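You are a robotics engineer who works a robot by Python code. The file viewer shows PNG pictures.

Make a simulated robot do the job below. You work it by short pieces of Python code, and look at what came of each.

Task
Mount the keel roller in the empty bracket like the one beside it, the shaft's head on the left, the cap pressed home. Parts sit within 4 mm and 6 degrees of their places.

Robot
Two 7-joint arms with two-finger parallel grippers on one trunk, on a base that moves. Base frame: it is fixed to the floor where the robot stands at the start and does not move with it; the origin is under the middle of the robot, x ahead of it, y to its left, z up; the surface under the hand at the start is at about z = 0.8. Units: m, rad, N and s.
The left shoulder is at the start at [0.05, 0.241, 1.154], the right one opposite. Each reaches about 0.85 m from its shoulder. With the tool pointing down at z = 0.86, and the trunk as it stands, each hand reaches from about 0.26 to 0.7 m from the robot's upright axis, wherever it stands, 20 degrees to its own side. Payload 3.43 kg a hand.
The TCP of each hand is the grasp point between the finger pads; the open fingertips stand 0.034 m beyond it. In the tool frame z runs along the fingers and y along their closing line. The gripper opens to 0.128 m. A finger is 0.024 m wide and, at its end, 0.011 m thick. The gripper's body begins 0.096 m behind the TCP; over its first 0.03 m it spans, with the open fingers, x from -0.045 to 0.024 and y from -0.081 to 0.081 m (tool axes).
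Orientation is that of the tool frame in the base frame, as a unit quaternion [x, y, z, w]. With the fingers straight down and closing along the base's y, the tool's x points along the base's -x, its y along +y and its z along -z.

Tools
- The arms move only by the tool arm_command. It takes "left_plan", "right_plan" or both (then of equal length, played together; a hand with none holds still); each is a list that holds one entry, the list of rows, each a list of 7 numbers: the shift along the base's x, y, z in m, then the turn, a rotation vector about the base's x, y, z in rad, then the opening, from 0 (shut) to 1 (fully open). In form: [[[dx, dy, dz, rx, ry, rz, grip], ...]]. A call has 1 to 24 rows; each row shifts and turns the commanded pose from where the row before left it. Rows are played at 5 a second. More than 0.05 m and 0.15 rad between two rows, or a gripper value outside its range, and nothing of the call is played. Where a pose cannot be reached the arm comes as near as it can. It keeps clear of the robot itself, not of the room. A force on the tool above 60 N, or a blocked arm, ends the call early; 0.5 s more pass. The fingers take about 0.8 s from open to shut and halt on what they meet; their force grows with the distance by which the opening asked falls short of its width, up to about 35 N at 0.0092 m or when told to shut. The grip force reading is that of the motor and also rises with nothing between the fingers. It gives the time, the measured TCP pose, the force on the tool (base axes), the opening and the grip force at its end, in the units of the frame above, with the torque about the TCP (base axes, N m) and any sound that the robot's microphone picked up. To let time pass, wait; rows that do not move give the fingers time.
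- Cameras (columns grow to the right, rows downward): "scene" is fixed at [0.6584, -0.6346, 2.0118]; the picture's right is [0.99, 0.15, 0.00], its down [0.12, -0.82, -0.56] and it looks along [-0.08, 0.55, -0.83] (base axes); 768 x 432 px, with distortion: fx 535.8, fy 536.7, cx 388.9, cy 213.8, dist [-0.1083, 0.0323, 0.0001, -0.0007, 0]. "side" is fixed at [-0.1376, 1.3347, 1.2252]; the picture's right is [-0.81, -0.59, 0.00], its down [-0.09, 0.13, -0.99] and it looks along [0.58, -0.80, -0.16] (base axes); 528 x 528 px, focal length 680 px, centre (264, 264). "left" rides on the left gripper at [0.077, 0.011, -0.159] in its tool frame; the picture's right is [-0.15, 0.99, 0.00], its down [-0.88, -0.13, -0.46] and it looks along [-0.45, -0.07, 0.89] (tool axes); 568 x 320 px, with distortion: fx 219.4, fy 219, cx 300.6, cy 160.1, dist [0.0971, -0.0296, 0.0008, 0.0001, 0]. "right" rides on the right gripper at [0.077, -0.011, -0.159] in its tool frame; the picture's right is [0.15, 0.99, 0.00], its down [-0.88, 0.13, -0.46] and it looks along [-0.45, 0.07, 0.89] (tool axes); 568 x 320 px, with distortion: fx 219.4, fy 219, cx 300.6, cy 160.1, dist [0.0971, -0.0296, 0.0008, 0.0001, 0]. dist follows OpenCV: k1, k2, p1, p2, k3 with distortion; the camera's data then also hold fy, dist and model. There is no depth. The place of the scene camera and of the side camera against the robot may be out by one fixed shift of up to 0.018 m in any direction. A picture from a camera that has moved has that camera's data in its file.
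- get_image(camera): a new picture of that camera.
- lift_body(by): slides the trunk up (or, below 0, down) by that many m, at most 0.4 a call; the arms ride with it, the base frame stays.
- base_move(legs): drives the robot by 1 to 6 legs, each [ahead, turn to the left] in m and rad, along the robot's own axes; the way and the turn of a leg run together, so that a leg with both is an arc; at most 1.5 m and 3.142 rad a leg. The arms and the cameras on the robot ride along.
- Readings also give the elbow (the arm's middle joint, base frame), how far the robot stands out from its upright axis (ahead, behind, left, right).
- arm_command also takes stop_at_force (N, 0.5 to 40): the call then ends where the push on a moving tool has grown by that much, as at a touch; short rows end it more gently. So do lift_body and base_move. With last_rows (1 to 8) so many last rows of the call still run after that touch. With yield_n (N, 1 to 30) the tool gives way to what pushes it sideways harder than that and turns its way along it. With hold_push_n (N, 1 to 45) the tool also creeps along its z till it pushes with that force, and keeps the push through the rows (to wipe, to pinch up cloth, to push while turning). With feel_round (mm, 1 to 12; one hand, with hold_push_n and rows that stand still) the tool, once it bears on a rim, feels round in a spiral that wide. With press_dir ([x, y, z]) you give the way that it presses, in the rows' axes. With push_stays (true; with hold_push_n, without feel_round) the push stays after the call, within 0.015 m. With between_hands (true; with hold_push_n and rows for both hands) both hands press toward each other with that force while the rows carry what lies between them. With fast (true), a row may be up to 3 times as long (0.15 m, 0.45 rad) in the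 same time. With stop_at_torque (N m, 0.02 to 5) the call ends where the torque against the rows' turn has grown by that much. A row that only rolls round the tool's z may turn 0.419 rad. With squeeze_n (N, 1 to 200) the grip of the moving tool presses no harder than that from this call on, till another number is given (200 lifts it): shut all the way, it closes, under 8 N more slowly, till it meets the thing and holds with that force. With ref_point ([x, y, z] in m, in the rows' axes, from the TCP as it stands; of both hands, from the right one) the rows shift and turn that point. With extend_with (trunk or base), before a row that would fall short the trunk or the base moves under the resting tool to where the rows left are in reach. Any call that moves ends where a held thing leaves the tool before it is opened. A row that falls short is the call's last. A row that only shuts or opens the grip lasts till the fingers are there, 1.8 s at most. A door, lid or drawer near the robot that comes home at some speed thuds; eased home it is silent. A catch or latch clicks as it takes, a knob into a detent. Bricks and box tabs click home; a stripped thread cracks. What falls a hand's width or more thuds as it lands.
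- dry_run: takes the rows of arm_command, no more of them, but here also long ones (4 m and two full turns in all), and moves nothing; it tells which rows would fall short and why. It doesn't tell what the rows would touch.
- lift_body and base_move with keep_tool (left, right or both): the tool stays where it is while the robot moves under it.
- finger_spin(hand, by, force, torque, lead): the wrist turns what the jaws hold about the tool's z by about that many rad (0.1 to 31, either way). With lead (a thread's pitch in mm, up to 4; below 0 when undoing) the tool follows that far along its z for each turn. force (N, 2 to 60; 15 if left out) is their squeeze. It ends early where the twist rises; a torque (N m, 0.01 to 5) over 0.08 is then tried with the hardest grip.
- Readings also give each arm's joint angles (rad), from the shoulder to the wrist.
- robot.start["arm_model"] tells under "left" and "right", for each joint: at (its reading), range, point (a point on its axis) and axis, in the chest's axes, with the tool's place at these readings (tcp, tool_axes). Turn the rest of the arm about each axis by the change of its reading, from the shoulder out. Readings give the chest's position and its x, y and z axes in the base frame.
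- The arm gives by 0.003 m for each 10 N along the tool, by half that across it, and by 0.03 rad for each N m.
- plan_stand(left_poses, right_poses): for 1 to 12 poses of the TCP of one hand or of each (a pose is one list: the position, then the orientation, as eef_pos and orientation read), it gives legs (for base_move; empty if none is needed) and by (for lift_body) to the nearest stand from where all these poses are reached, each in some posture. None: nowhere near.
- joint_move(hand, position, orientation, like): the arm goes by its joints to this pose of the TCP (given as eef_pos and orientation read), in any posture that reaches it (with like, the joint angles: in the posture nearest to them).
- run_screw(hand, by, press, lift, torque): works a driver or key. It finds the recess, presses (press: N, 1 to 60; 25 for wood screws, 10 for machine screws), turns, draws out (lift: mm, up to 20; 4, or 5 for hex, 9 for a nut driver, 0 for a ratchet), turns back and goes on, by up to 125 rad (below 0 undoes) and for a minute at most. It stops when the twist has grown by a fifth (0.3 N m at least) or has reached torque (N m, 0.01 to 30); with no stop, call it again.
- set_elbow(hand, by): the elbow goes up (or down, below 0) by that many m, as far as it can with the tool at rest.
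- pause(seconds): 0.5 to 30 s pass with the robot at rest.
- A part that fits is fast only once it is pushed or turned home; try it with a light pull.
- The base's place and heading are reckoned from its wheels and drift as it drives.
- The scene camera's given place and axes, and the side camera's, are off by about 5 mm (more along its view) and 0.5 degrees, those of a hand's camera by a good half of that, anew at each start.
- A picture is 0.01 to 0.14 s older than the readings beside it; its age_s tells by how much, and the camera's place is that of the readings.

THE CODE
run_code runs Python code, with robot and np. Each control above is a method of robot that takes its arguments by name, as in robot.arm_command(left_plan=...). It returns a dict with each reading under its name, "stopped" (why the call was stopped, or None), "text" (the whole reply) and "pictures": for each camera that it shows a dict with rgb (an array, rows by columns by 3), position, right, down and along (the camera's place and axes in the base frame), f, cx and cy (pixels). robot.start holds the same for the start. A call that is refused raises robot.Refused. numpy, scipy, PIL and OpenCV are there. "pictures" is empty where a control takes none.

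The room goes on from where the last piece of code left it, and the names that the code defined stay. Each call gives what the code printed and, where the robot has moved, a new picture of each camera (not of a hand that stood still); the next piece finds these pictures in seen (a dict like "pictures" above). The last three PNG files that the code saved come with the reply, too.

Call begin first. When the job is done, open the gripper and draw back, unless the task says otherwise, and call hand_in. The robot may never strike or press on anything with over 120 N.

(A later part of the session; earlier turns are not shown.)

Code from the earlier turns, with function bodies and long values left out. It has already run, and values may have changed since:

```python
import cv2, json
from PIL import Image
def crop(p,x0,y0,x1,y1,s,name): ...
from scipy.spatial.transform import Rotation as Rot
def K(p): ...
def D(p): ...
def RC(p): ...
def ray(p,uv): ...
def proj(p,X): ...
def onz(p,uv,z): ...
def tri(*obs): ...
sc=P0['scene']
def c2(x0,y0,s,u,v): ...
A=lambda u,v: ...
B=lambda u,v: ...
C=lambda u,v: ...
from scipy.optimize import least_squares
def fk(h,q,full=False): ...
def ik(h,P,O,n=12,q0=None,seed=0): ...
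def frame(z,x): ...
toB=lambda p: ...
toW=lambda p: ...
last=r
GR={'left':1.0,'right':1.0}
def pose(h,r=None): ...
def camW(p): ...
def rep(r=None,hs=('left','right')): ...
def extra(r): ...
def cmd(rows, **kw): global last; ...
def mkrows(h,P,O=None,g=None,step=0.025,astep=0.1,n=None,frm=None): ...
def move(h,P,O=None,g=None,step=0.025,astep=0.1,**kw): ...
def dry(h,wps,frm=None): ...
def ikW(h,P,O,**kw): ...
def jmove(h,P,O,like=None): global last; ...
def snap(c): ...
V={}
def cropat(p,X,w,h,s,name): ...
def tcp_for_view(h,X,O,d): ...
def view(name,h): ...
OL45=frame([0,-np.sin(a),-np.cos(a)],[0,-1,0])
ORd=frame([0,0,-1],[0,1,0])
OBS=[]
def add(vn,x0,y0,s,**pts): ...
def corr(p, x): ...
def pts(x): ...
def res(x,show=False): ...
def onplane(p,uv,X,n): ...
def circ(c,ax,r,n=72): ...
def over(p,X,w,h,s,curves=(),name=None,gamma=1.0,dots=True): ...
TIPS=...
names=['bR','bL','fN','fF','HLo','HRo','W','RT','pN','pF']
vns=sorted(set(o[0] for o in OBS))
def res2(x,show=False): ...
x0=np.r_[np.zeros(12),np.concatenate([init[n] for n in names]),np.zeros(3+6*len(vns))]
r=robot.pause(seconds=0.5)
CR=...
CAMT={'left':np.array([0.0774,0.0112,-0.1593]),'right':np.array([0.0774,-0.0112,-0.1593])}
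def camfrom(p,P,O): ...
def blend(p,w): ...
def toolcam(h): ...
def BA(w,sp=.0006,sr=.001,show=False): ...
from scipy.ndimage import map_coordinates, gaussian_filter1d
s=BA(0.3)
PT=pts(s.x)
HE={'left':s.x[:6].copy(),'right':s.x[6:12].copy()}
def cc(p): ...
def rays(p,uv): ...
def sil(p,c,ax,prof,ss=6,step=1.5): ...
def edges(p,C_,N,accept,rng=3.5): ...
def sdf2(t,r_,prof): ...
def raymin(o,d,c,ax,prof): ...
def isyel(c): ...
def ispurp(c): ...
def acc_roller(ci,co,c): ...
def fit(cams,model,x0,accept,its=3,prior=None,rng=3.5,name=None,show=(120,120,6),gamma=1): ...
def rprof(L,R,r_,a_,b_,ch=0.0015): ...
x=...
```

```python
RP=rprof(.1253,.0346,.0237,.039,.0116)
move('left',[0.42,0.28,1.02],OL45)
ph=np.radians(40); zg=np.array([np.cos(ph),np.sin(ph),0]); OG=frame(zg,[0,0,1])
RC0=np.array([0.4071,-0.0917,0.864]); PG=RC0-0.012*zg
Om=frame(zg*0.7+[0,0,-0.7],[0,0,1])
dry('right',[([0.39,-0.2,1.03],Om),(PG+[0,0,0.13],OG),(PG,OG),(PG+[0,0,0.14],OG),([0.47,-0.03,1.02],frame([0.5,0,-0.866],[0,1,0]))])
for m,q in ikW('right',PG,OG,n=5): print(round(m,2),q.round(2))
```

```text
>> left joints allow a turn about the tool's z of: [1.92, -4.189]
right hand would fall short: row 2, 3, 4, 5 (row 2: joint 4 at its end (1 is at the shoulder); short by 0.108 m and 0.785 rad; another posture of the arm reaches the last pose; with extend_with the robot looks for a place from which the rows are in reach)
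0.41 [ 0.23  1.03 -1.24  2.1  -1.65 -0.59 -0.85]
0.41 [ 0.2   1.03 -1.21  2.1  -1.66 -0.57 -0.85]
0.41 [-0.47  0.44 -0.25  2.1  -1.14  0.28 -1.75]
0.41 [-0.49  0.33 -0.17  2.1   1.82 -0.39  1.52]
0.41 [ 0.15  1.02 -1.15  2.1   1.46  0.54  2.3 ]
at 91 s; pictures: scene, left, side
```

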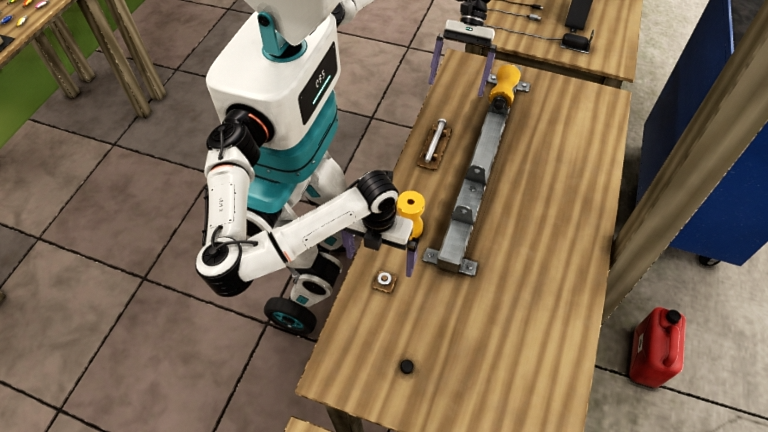

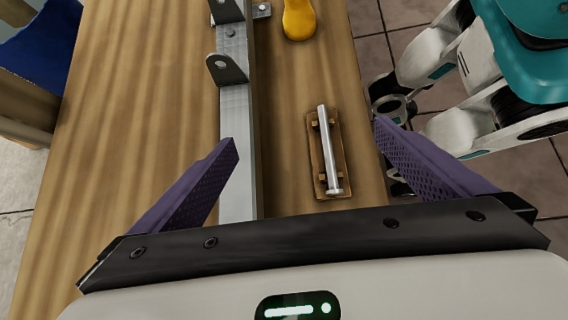

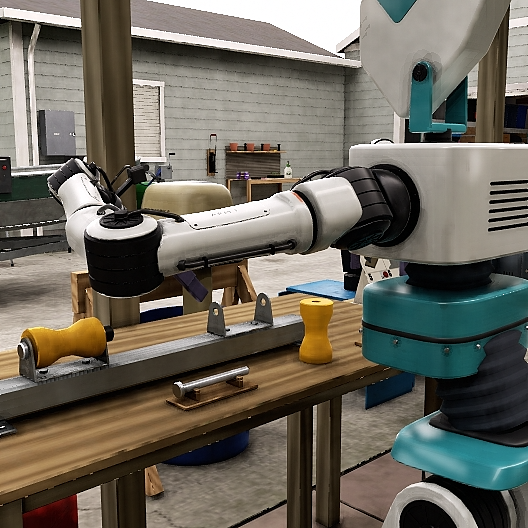

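```python
ph=np.radians(78); tl=np.radians(9); zg=np.array([np.cos(ph)*np.cos(tl),np.sin(ph)*np.cos(tl),-np.sin(tl)]); OG=frame(zg,[0,0,1])
PG=RC0-0.012*zg
Pre=PG-0.085*zg+[0,0,0.02]
dry('right',[(Pre+[0,-0.03,0.08],OG),(Pre,OG),(PG,OG),(PG+[0,0,0.14],OG),([0.46,-0.05,1.02],ORd),([0.47,-0.0,1.0],frame([0.5,0,-0.866],[0,1,0])),([0.53,0.005,0.92],frame([0.5,0,-0.866],[0,1,0]))])
for m,q in ikW('right',PG,OG,n=4): print(round(m,2),q.round(2))
print(PG,OG.T@(PT['W']-PG))
```

```text
every row is in reach
0.7 [ 0.09  0.83 -0.49  1.81 -0.93  0.85 -1.56]
0.7 [ 0.23  0.96 -0.72  1.81 -0.7   0.73 -1.71]
0.7 [-0.03  0.55 -0.16  1.81  1.89 -1.12  1.75]
[ 0.4046 -0.1033  0.8659] [-0.0676  0.0265 -0.1503]
at 91 s; pictures: scene, side
```

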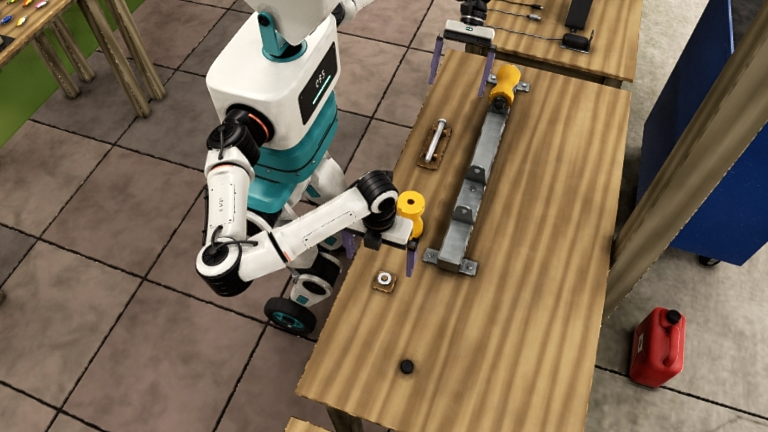

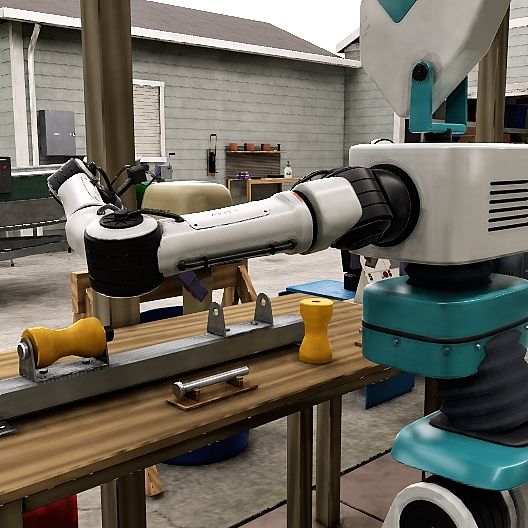

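```python
move('right',Pre+[0,-0.03,0.08],OG); move('right',Pre,OG,step=0.015); rep(hs=['right'])
p=view('R10','right')
y=fit([cc(p)],lambda y:(y[:3],[0,0,1],RP),RC0,acc_roller,name='a.png',show=(140,170,5))
```

```text
>> right joints allow a turn about the tool's z of: [5.061, -0.873]
   >> right joints allow a turn about the tool's z of: [5.585, -0.698]
t 96.4 stopped None chest [ 0.0016 -0.0012  1.1608]
  right P [ 0.3901 -0.1854  0.9027] z [ 0.208  0.966 -0.155] x [0.026 0.153 0.988] F [ 0.3 -0.4  0. ] T [ 0.   -0.02 -0.01] w 0.128 gf 0.0 q [ 1.12  1.34 -1.81  1.83  0.09  0.82 -2.29] elb [ 0.13 -0.54  1.12]
n [20] med 0.33 x [ 0.3897 -0.2614  0.9203]
at 96 s; pictures: scene, right, side, a.png
```

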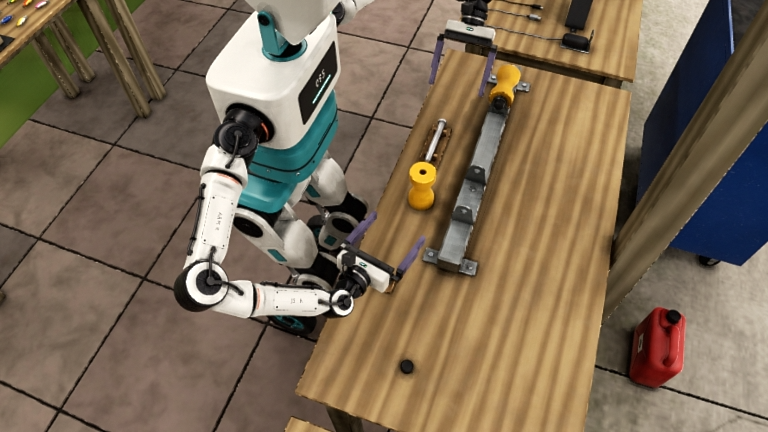

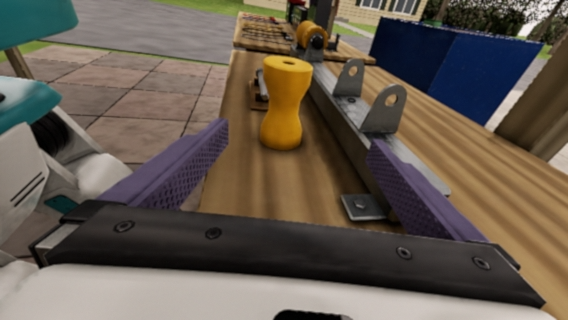

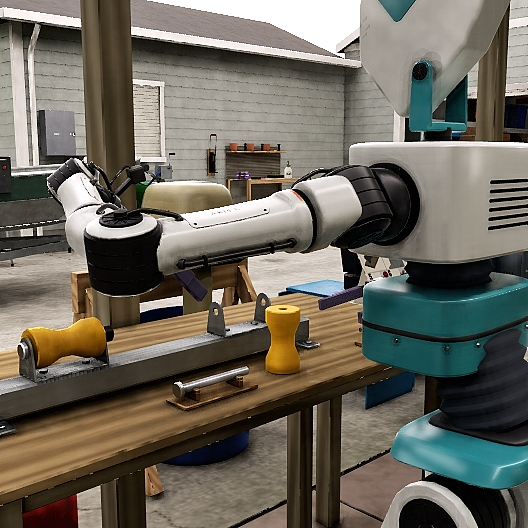

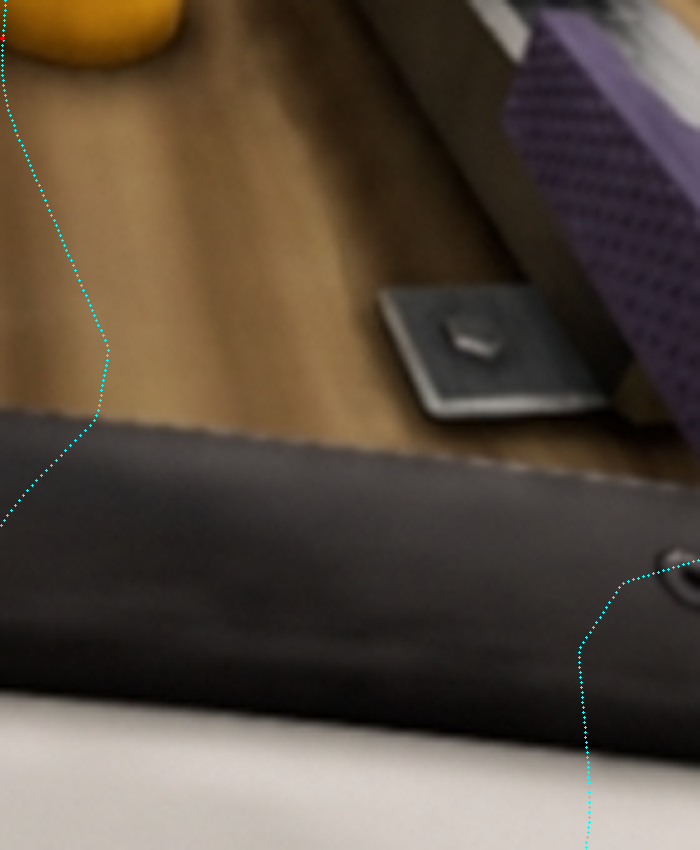

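```python
print(last['text'][-400:])
s2=snap('scene'); d2=snap('side'); p=V['R10']
X,e=tri((cc(p),(289,62)),(s2,(423,172)),(d2,(283,308))); print(X,e)
pl=view('L10','left')
y=fit([cc(p)],lambda y:(y[:3],[0,0,1],RP),[X[0],X[1],0.864],acc_roller,its=4,prior=[.05,.05,.003])
y=fit([cc(p),cc(pl)],lambda y:(y[:3],[0,0,1],RP),y,acc_roller,its=3,name='a.png',show=(120,130,5))
ims=[cv2.resize(np.ascontiguousarray(q['rgb'][50:390,360:540]),None,fx=3,fy=3,interpolation=cv2.INTER_CUBIC) for q in (sc,s2)]
Image.fromarray(np.hstack(ims)).save('b.png')
Image.fromarray(pl['rgb']).save('c.png')
```

```text
: [1.124, 1.339, -1.812, 1.834, 0.091, 0.817, -2.29]
right_elbow: [0.2404, -0.2555, 1.119]
right joints allow a turn about the tool's z of: [5.585, -0.698]
trunk travel left (down, up): [-0.33, 0.071]
robot x, y, heading: [0.2085, 0.2957, -0.183]
stands out: [0.502, 0.28, 0.599, 0.6]
chest position: [0.2132, 0.2949, 1.1608]
chest axes: [[0.983, -0.1836, 0.0], [0.1836, 0.983, 0.0], [0.0, 0.0, 1.0]]
[0.4086 0.0096 0.9259] [0.0009, 0.0018, 0.002]
n [120] med 0.18 x [0.4072 0.0071 0.865 ]
n [119, 99] med 0.16 x [0.4073 0.0078 0.8648]
at 96 s; pictures: a.png, b.png, c.png
```

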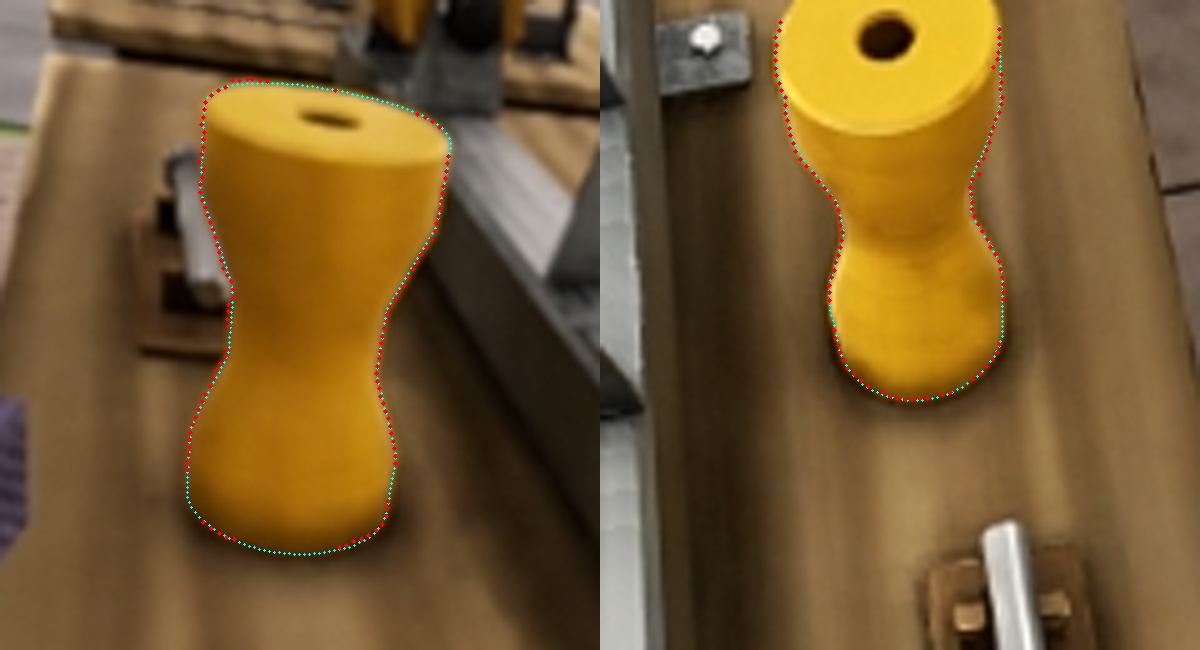

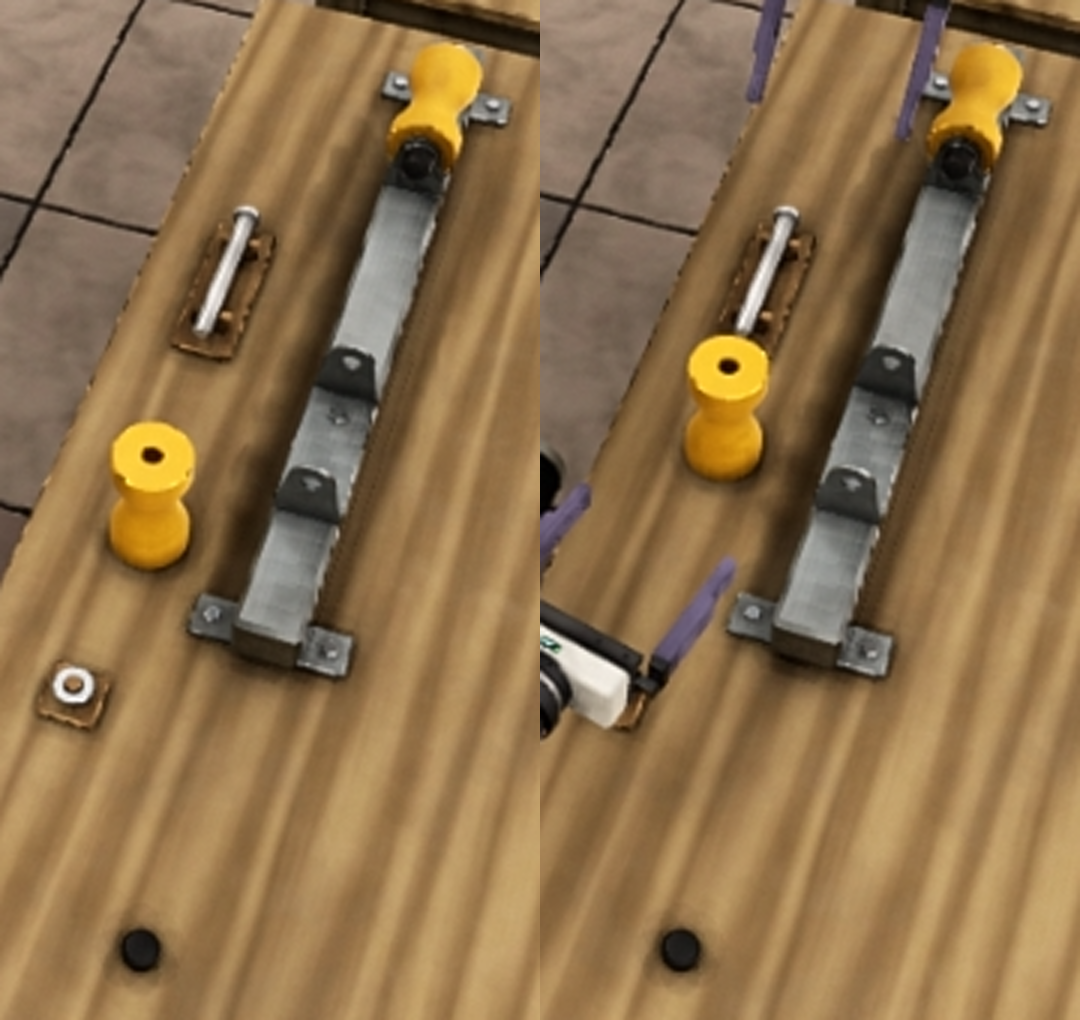

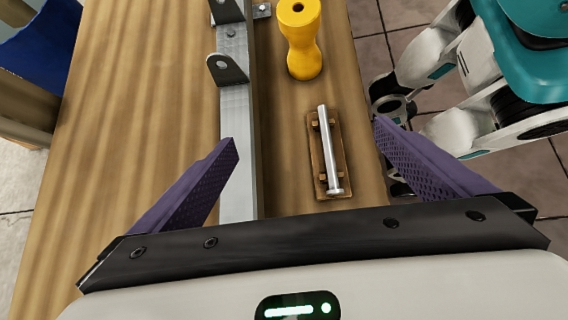

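```python
RC0=np.array([0.4073,0.0075,0.8643])
ph=np.radians(72); tl=np.radians(4); zg=np.array([np.cos(ph)*np.cos(tl),np.sin(ph)*np.cos(tl),-np.sin(tl)]); OG=frame(zg,[0,0,1])
PG=RC0-0.012*zg
Pre=PG-0.075*zg+[0,0,0.015]
print(OG.T@(PT['W']-PG),OG.T@(PT['W']-Pre))
dry('right',[(Pre,OG),(PG,OG),(PG+[0,0,0.14],OG),([0.46,-0.05,1.02],ORd)])
move('right',Pre,OG,step=0.015); rep(hs=['right'])
p=view('R11','right')
y=fit([cc(p)],lambda y:(y[:3],[0,0,1],RP),RC0,acc_roller,name='a.png',show=(140,170,5),prior=[.02,.02,.02])
```

```text
[-0.0598  0.0747 -0.2461] [-0.0747  0.0747 -0.17  ]
every row is in reach
   >> right joints allow a turn about the tool's z of: [6.109, -1.571]
t 98.5 stopped None chest [ 0.0006 -0.0002  1.1526]
  right P [ 0.3802 -0.0744  0.883 ] z [ 0.304  0.95  -0.07 ] x [0.023 0.066 0.998] F [ 0.2 -0.1 -0.6] T [-0.03 -0.02  0.  ] w 0.128 gf 0.1 q [ 0.83  1.14 -1.61  1.99  0.42  0.47 -2.69] elb [ 0.16 -0.51  1.05]
n [123] med 0.21 x [0.4068 0.007  0.8649]
at 98 s; pictures: scene, right, side, a.png
```

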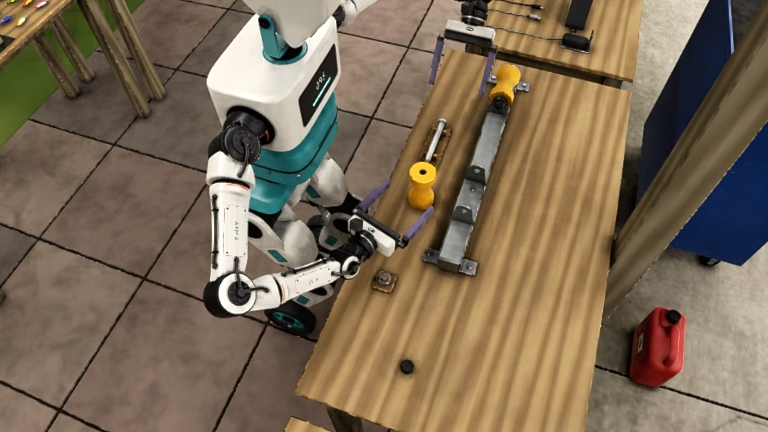

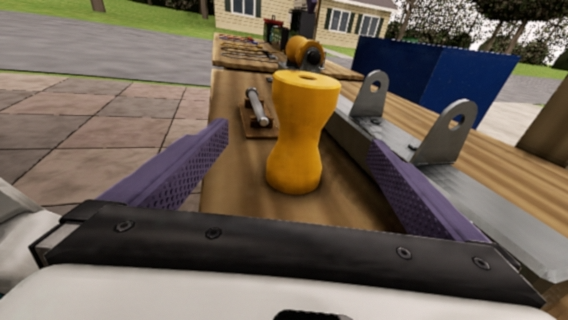

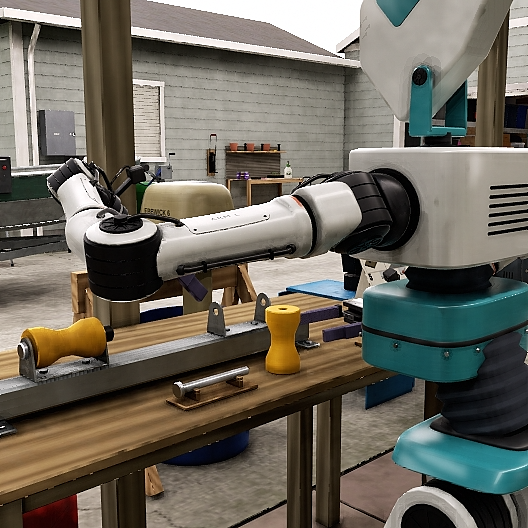

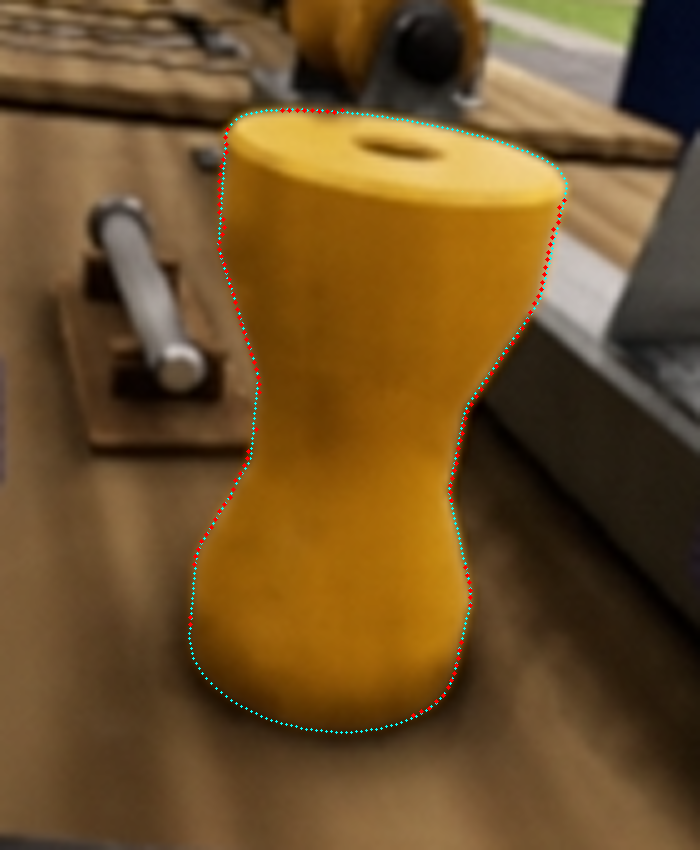

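```python
RC0=np.array([0.407,0.0072,0.8645]); PG=RC0-0.012*zg
move('right',PG,OG,step=0.012); rep(hs=['right'])
p=view('R12','right'); q=cc(p)
y=fit([q],lambda y:(y[:3],[0,0,1],RP),RC0,acc_roller,name='a.png',show=(160,200,4),prior=[.02,.02,.02])
print('roller in tool',q['O'].T@(y-q['P']),q['P'],PG)
```

```text
>> right joints allow a turn about the tool's z of: [6.283, -1.571]
t 100.3 stopped None chest [ 0.0006 -0.0002  1.1529]
  right P [ 0.4017 -0.0068  0.8654] z [ 0.304  0.95  -0.07 ] x [0.023 0.066 0.998] F [ 0.2 -0.3  0.1] T [ 0.02  0.02 -0.03] w 0.128 gf 0.2 q [ 0.72  0.9  -1.48  1.89  0.36  0.32 -2.67] elb [ 0.19 -0.47  1.  ]
n [171] med 0.26 x [0.407  0.0075 0.8631]
roller in tool [-0.0005  0.0008  0.0141] [ 0.402  -0.0056  0.8646] [ 0.4033 -0.0042  0.8653]
at 100 s; pictures: scene, right, side, a.png
```

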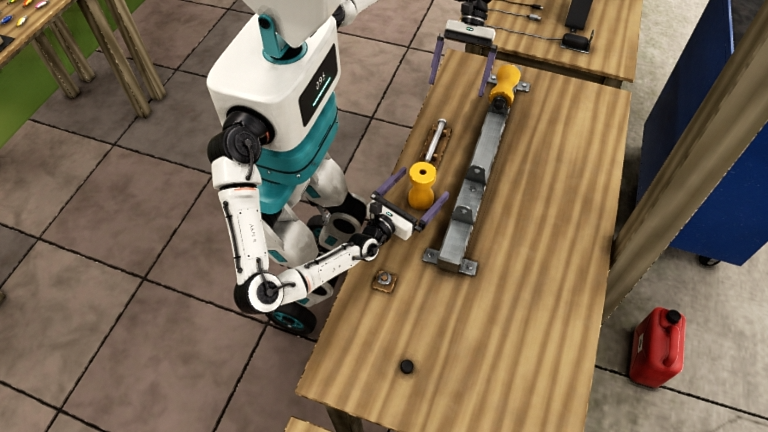

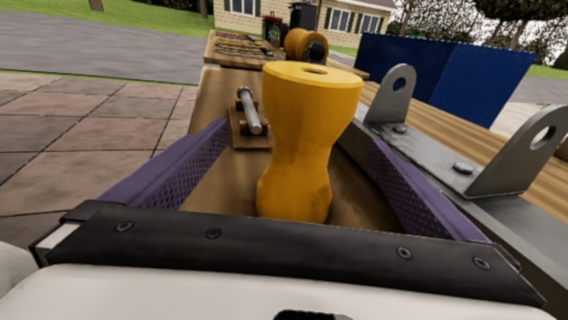

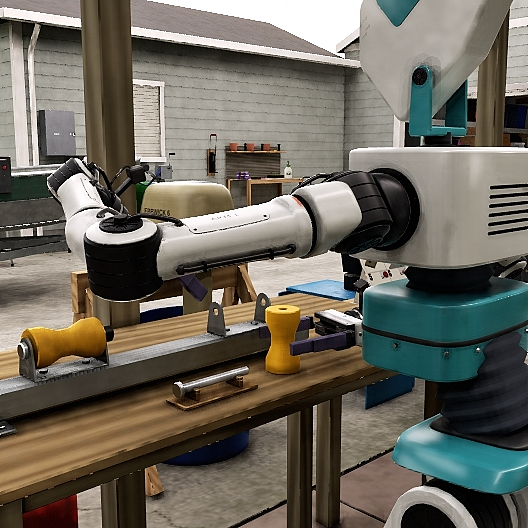

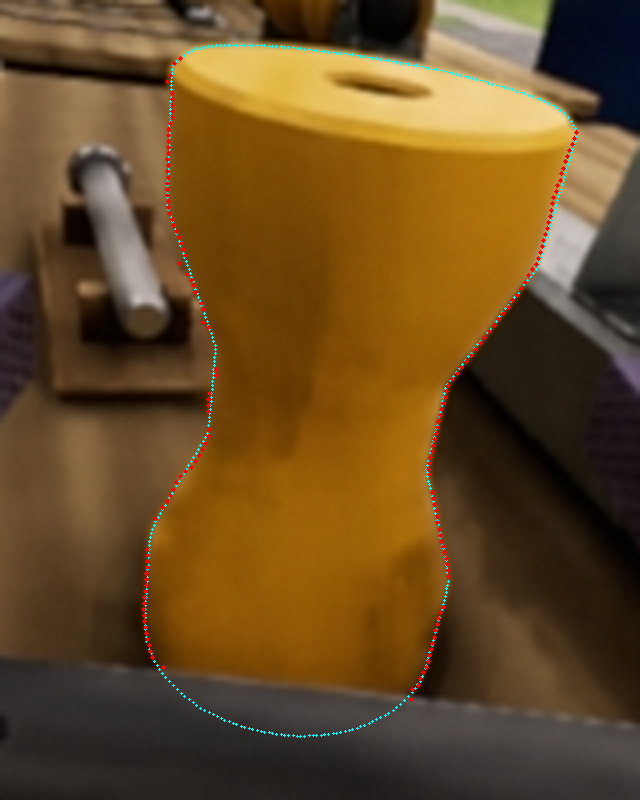

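```python
def rel(h,d=(0,0,0),rv=(0,0,0),g=None,n=1,still=0,**kw):
    g=GR[h] if g is None else g
    return cmd({h:[np.r_[np.array(d)/n,np.array(rv)/n,g]]*n+[np.r_[np.zeros(6),g]]*still},**kw)
def grip(h,gs,**kw): return cmd({h:[np.r_[np.zeros(6),g] for g in gs]},**kw)
rel('right',0.003*zg+[0,0,0.0003],still=1)
grip('right',[0.7,0.5,0.42,0.38,0.33,0,0,0]); rep(hs=['right'])
rel('right',[0,0,0.04],n=4,still=3); rep(hs=['right'])
def inhand_cam(p):
    q=corr(toolcam(p['hand']),HE[p['hand']]); q['rgb']=p['rgb']; return q
p=view('R13','right')
rmod=lambda y:(y[:3],[1,y[3],y[4]],RP)
yR=fit([inhand_cam(p)],rmod,[0,0,0.011,0,-0.07],acc_roller,name='a.png',show=(160,200,4))
```

```text
>> right joints allow a turn about the tool's z of: [6.283, -1.571]
   >> right joints allow a turn about the tool's z of: [6.283, -1.571]
t 104.0 stopped None chest [ 0.0009 -0.0002  1.1529]
  right P [ 0.4029 -0.0045  0.8664] z [ 0.311  0.948 -0.072] x [0.022 0.069 0.997] F [ 2.2 -1.7  0.7] T [-0.04 -0.03 -0.02] w 0.0481 gf 34.8 q [ 0.72  0.89 -1.47  1.9   0.37  0.31 -2.68] elb [ 0.19 -0.47  1.  ]
   >> right joints allow a turn about the tool's z of: [6.283, -1.745]
t 105.5 stopped None chest [ 0.0008 -0.0001  1.1529]
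  right P [ 0.4017 -0.0048  0.9058] z [ 0.308  0.949 -0.073] x [0.023 0.07  0.997] F [-0.2 -0.1 -4.2] T [-0.05 -0.02  0.02] w 0.048 gf 33.7 q [ 0.78  0.94 -1.46  2.01  0.37  0.23 -2.61] elb [ 0.19 -0.48  1.01]
n [120] med 0.19 x [-0.0002 -0.      0.0122 -0.0119 -0.0684]
at 106 s; pictures: scene, right, side, a.png
```

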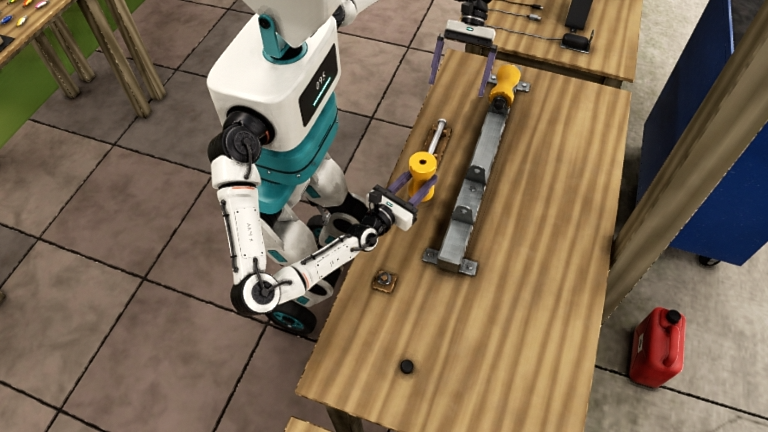

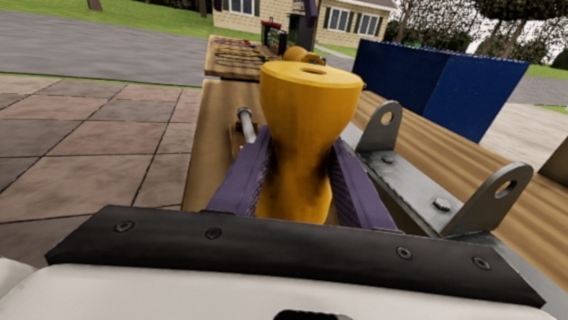

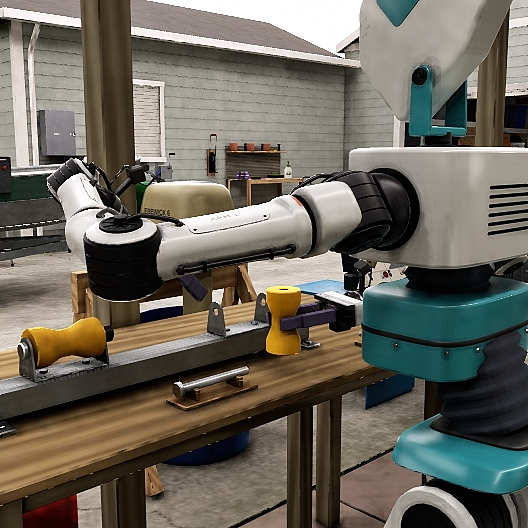

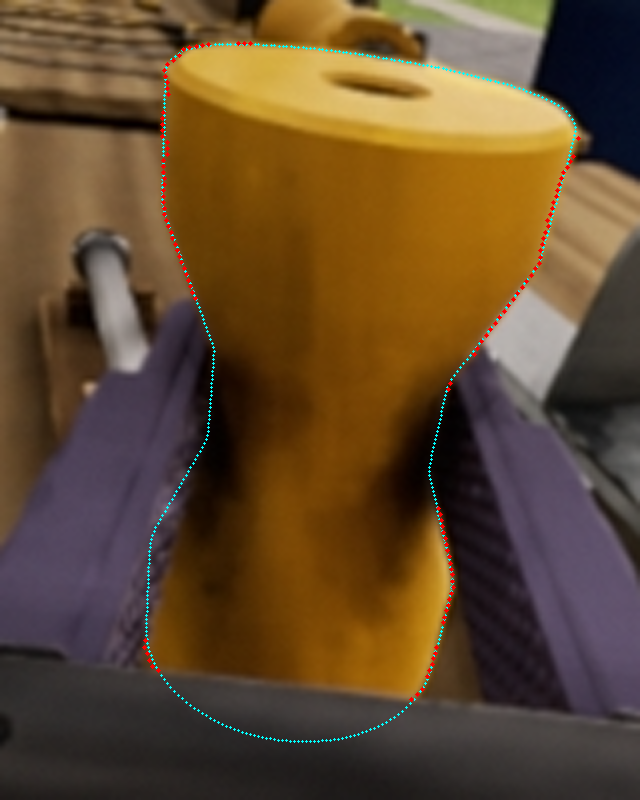

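```python
AXU=np.array([0.0045,1,0.]); AXU/=np.linalg.norm(AXU)
HC=(PT['HLo']+PT['HRo'])/2; print(HC,PT['HLo'],PT['HRo'])
def roller_tool(y,C,A=AXU,tilt=25):
    at=np.array([1,y[3],y[4]]); Ft=frame(at,[0,0,1]); t=np.radians(tilt); Fw=frame(A,[np.sin(t),0,-np.cos(t)])
    O=Fw@Ft.T; return np.array(C)-O@y[:3],O
P1,O1=roller_tool(yR,HC+[0,0,0.11]); P2,O2=roller_tool(yR,HC)
Om=frame([0.15,0.7,-0.7],[0,0,1])
dry('right',[([0.42,-0.02,1.0],Om),(P1,O1),(P2,O2)])
move('right',[0.42,-0.02,1.0],Om,astep=0.08); rep(hs=['right'])
move('right',P1,O1,astep=0.08); rel('right',still=1); rep(hs=['right'])
p=view('R14','right'); yR=fit([inhand_cam(p)],rmod,yR,acc_roller,name='a.png',show=(160,200,4))
```

```text
[0.5376 0.0055 0.9102] [0.5378 0.0755 0.9104] [ 0.5373 -0.0646  0.9101]
every row is in reach
   >> right joints allow a turn about the tool's z of: [4.363, -2.793]
t 107.8 stopped None chest [0.0013 0.0005 1.1555]
  right P [ 0.4222 -0.0191  0.9995] z [ 0.155  0.698 -0.699] x [0.145 0.684 0.715] F [-0.2 -0.6 -4.9] T [-0.03  0.01 -0.03] w 0.048 gf 34.6 q [ 2.42  0.49 -2.57  2.1   0.16  0.24 -1.42] elb [ 0.25 -0.37  1.35]
   >> right joints allow a turn about the tool's z of: [3.491, -2.793]
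   >> right joints allow a turn about the tool's z of: [3.491, -2.793]
t 111.0 stopped None chest [ 0.0011 -0.0009  1.1538]
  right P [0.5314 0.0073 1.0317] z [ 0.42  -0.064 -0.905] x [ 0.043  0.998 -0.05 ] F [ 0.3 -0.3 -3.7] T [0.03 0.01 0.  ] w 0.048 gf 34.5 q [ 2.52 -0.23 -2.51  1.51 -0.72  0.8  -0.46] elb [ 0.24 -0.16  1.39]
n [185] med 0.08 x [-0.0002 -0.      0.012  -0.0056 -0.0807]
at 111 s; pictures: scene, right, side, a.png
```

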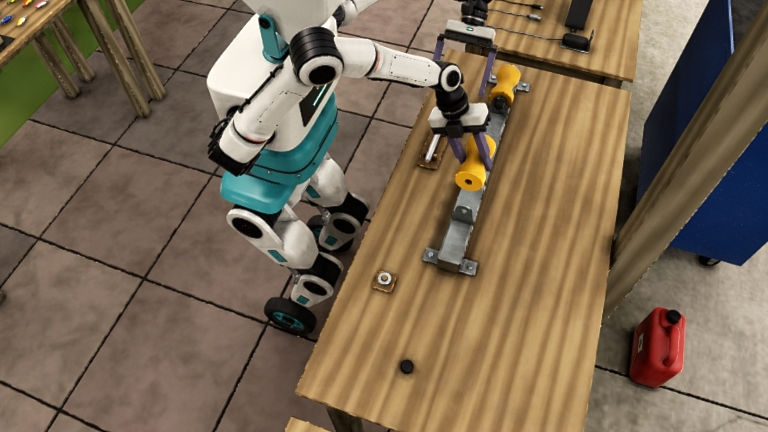

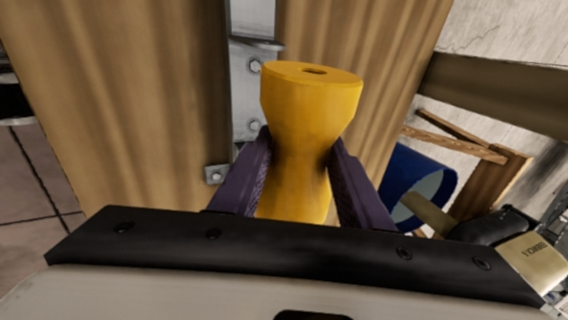

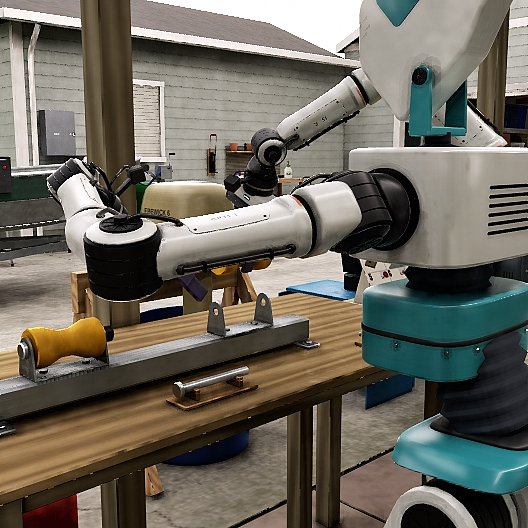

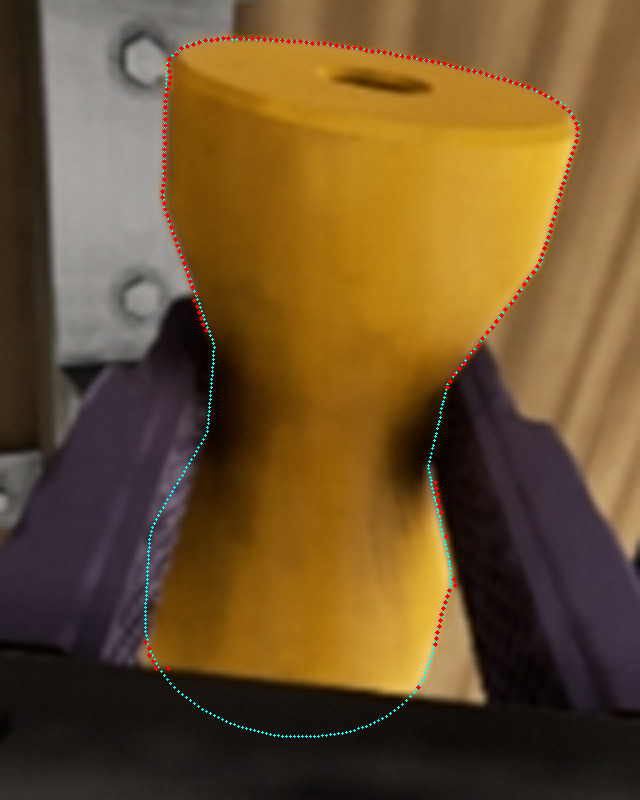

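```python
last=robot.set_elbow(hand='right',by=-0.2); extra(last); rep(hs=['right'])
yR=np.array([-0.0002,0,0.012,-0.006,-0.077])
P1,O1=roller_tool(yR,HC+[0,0,0.065]); move('right',P1,O1,step=0.012); rel('right',still=1); rep(hs=['right'])
OLv=frame([0.35,-0.6,-0.7],[0,-1,0.3])
move('left',[0.44,0.20,0.99],OLv); rel('left',still=1); rep(hs=['left'])
pl=view('L11','left'); pr=view('R15','right')
wmod=lambda y:(y[:3],[y[3],1,y[4]],RP)
y0=np.r_[HC+[0,0,.065],0.0045,0]
for cams in ([cc(pr)],[cc(pl)],[cc(pl),cc(pr)]): y=fit(cams,wmod,y0,acc_roller,name='a.png',show=(160,200,4))
```

```text
t 113.1 stopped None chest [ 0.0006 -0.0009  1.1501]
  right P [0.5314 0.0071 1.0315] z [ 0.413 -0.068 -0.908] x [ 0.047  0.997 -0.054] F [-0.2 -0.  -3.1] T [-0.01  0.01  0.  ] w 0.0479 gf 34.5 q [ 1.7   0.14 -1.42  1.5  -1.89  1.72 -0.23] elb [ 0.36 -0.26  1.19]
   >> right joints allow a turn about the tool's z of: [3.491, -2.793]
   >> right joints allow a turn about the tool's z of: [3.491, -2.793]
t 114.9 stopped None chest [ 0.0008 -0.001   1.1501]
  right P [0.5331 0.0081 0.9862] z [ 0.422 -0.076 -0.903] x [ 0.04   0.997 -0.066] F [-0.3  0.  -3.7] T [-0.02  0.05  0.01] w 0.0479 gf 34.1 q [ 1.63  0.14 -1.49  1.52 -1.96  1.66 -0.19] elb [ 0.36 -0.26  1.17]
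   >> left joints allow a turn about the tool's z of: [2.094, -3.84]
   >> left joints allow a turn about the tool's z of: [2.094, -3.84]
t 117.0 stopped None chest [ 0.0008 -0.001   1.1501]
  left P [0.4408 0.2001 0.9873] z [ 0.36  -0.608 -0.707] x [-0.141 -0.785  0.603] F [-0.9  0.1  1. ] T [-0.03 -0.01  0.  ] w 0.1277 gf 0.1 q [ 0.93  1.31 -0.84  2.16 -1.43  0.98 -0.86] elb [0.13 0.53 1.1 ]
n [185] med 0.11 x [ 0.5387  0.0078  0.9754 -0.0034  0.0047]
n [91] med 0.15 x [ 0.5403  0.0076  0.9702 -0.0306  0.0695]
n [70, 188] med 0.17 x [ 0.5388  0.0078  0.9752 -0.0041  0.005 ]
at 117 s; pictures: scene, right, left, side, a.png
```

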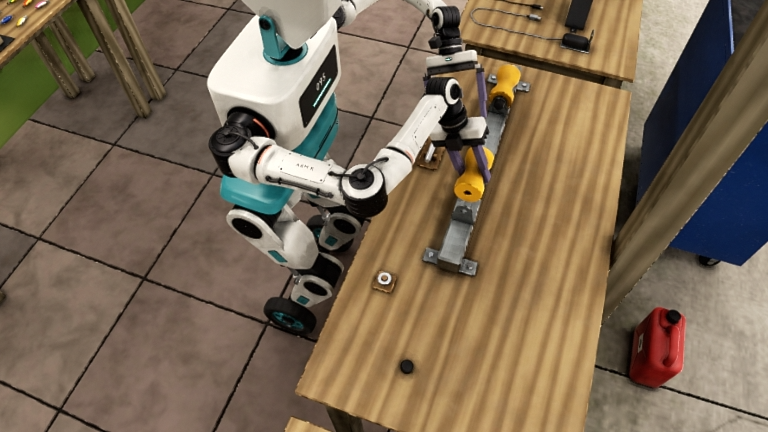

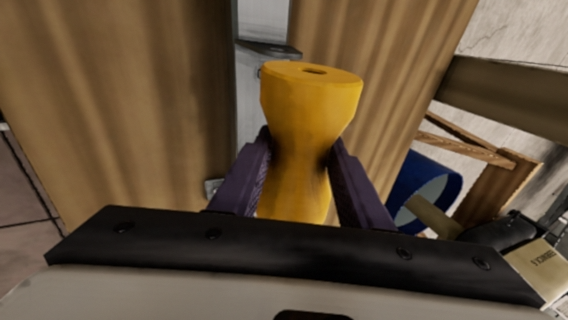

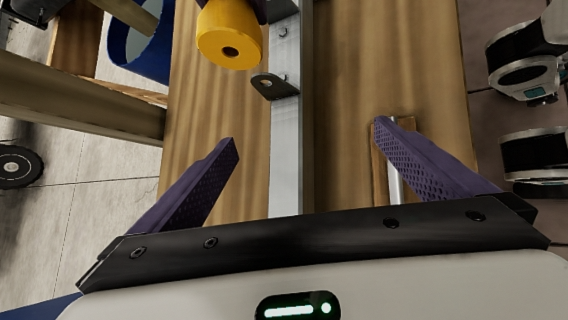

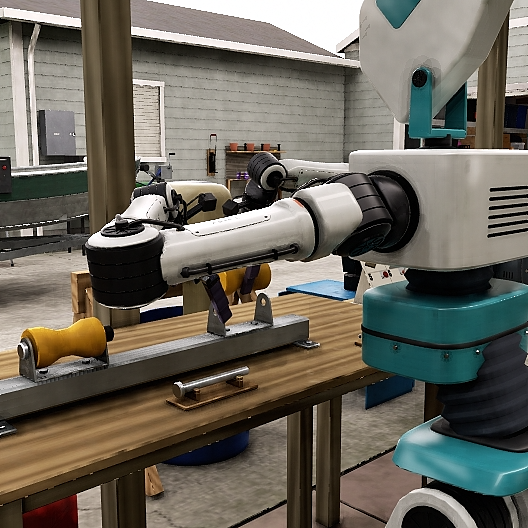

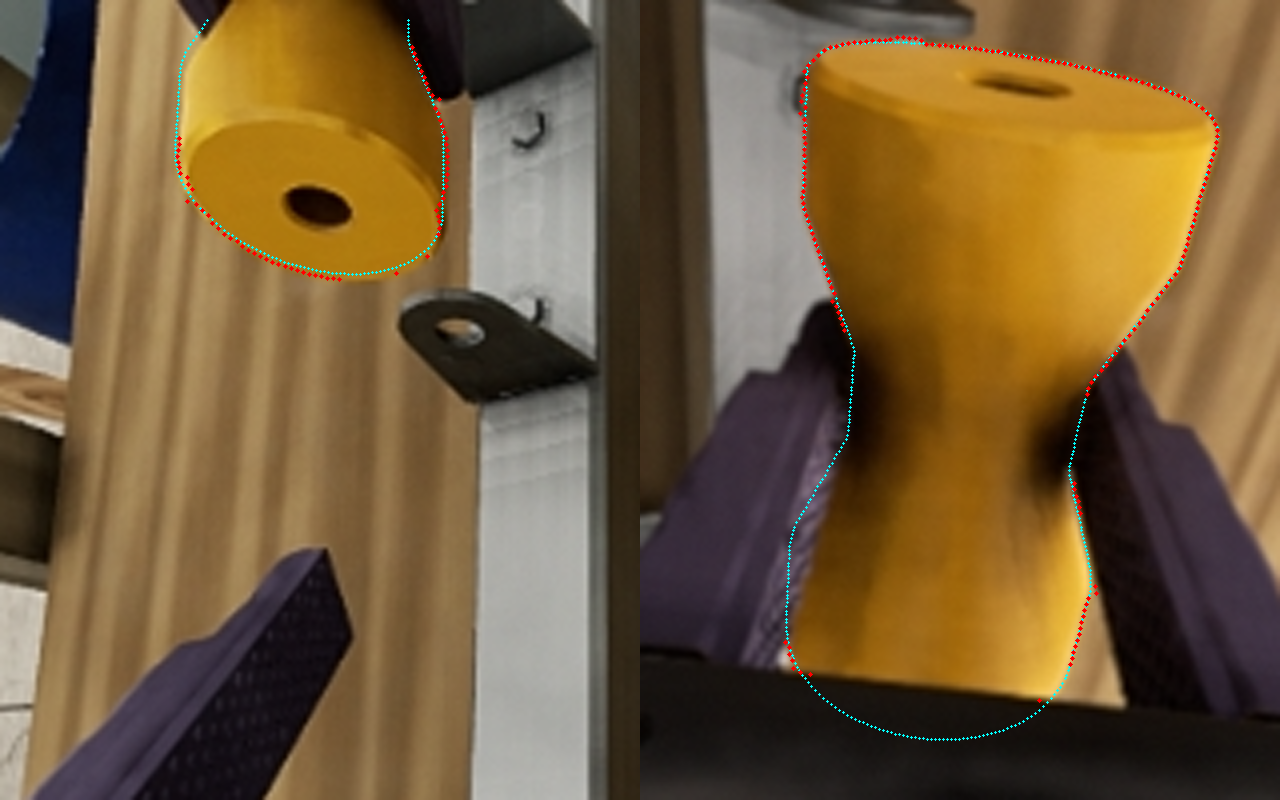

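```python
rel('right',[-0.0008,-0.0023,-0.004],still=1)
rel('right',[0,0,-0.03],n=8,still=2,stop_at_force=4); rep(hs=['right'])
pr=view('R16','right'); y=fit([cc(pr)],wmod,np.r_[HC+[0,0,.031],0.0045,0],acc_roller)
def earcurve(c,n=40):
    t=np.linspace(-0.1,np.pi+0.1,n); return np.array(c)+0.021*np.c_[np.cos(t),0*t,np.sin(t)]
_=over(cc(pr),PT['HLi'],140,100,8,[circ(PT['HLo'],[0,1,0],.00875,30),earcurve(PT['HLo']),earcurve(PT['HLi'])],'a.png')
```

```text
>> right joints allow a turn about the tool's z of: [3.491, -2.793]
   >> right joints allow a turn about the tool's z of: [3.491, -2.793]
t 119.8 stopped None chest [ 0.0008 -0.001   1.1501]
  right P [0.5315 0.0052 0.9516] z [ 0.422 -0.076 -0.903] x [ 0.04   0.997 -0.066] F [-0.5 -0.2 -4. ] T [ 0.02  0.04 -0.02] w 0.0479 gf 34.2 q [ 1.58  0.16 -1.53  1.55 -2.01  1.61 -0.16] elb [ 0.36 -0.27  1.16]
n [151] med 0.08 x [ 0.537   0.004   0.9408 -0.0015  0.0017]
crop a.png (226, 4, 8)
at 120 s; pictures: scene, right, side, a.png
```

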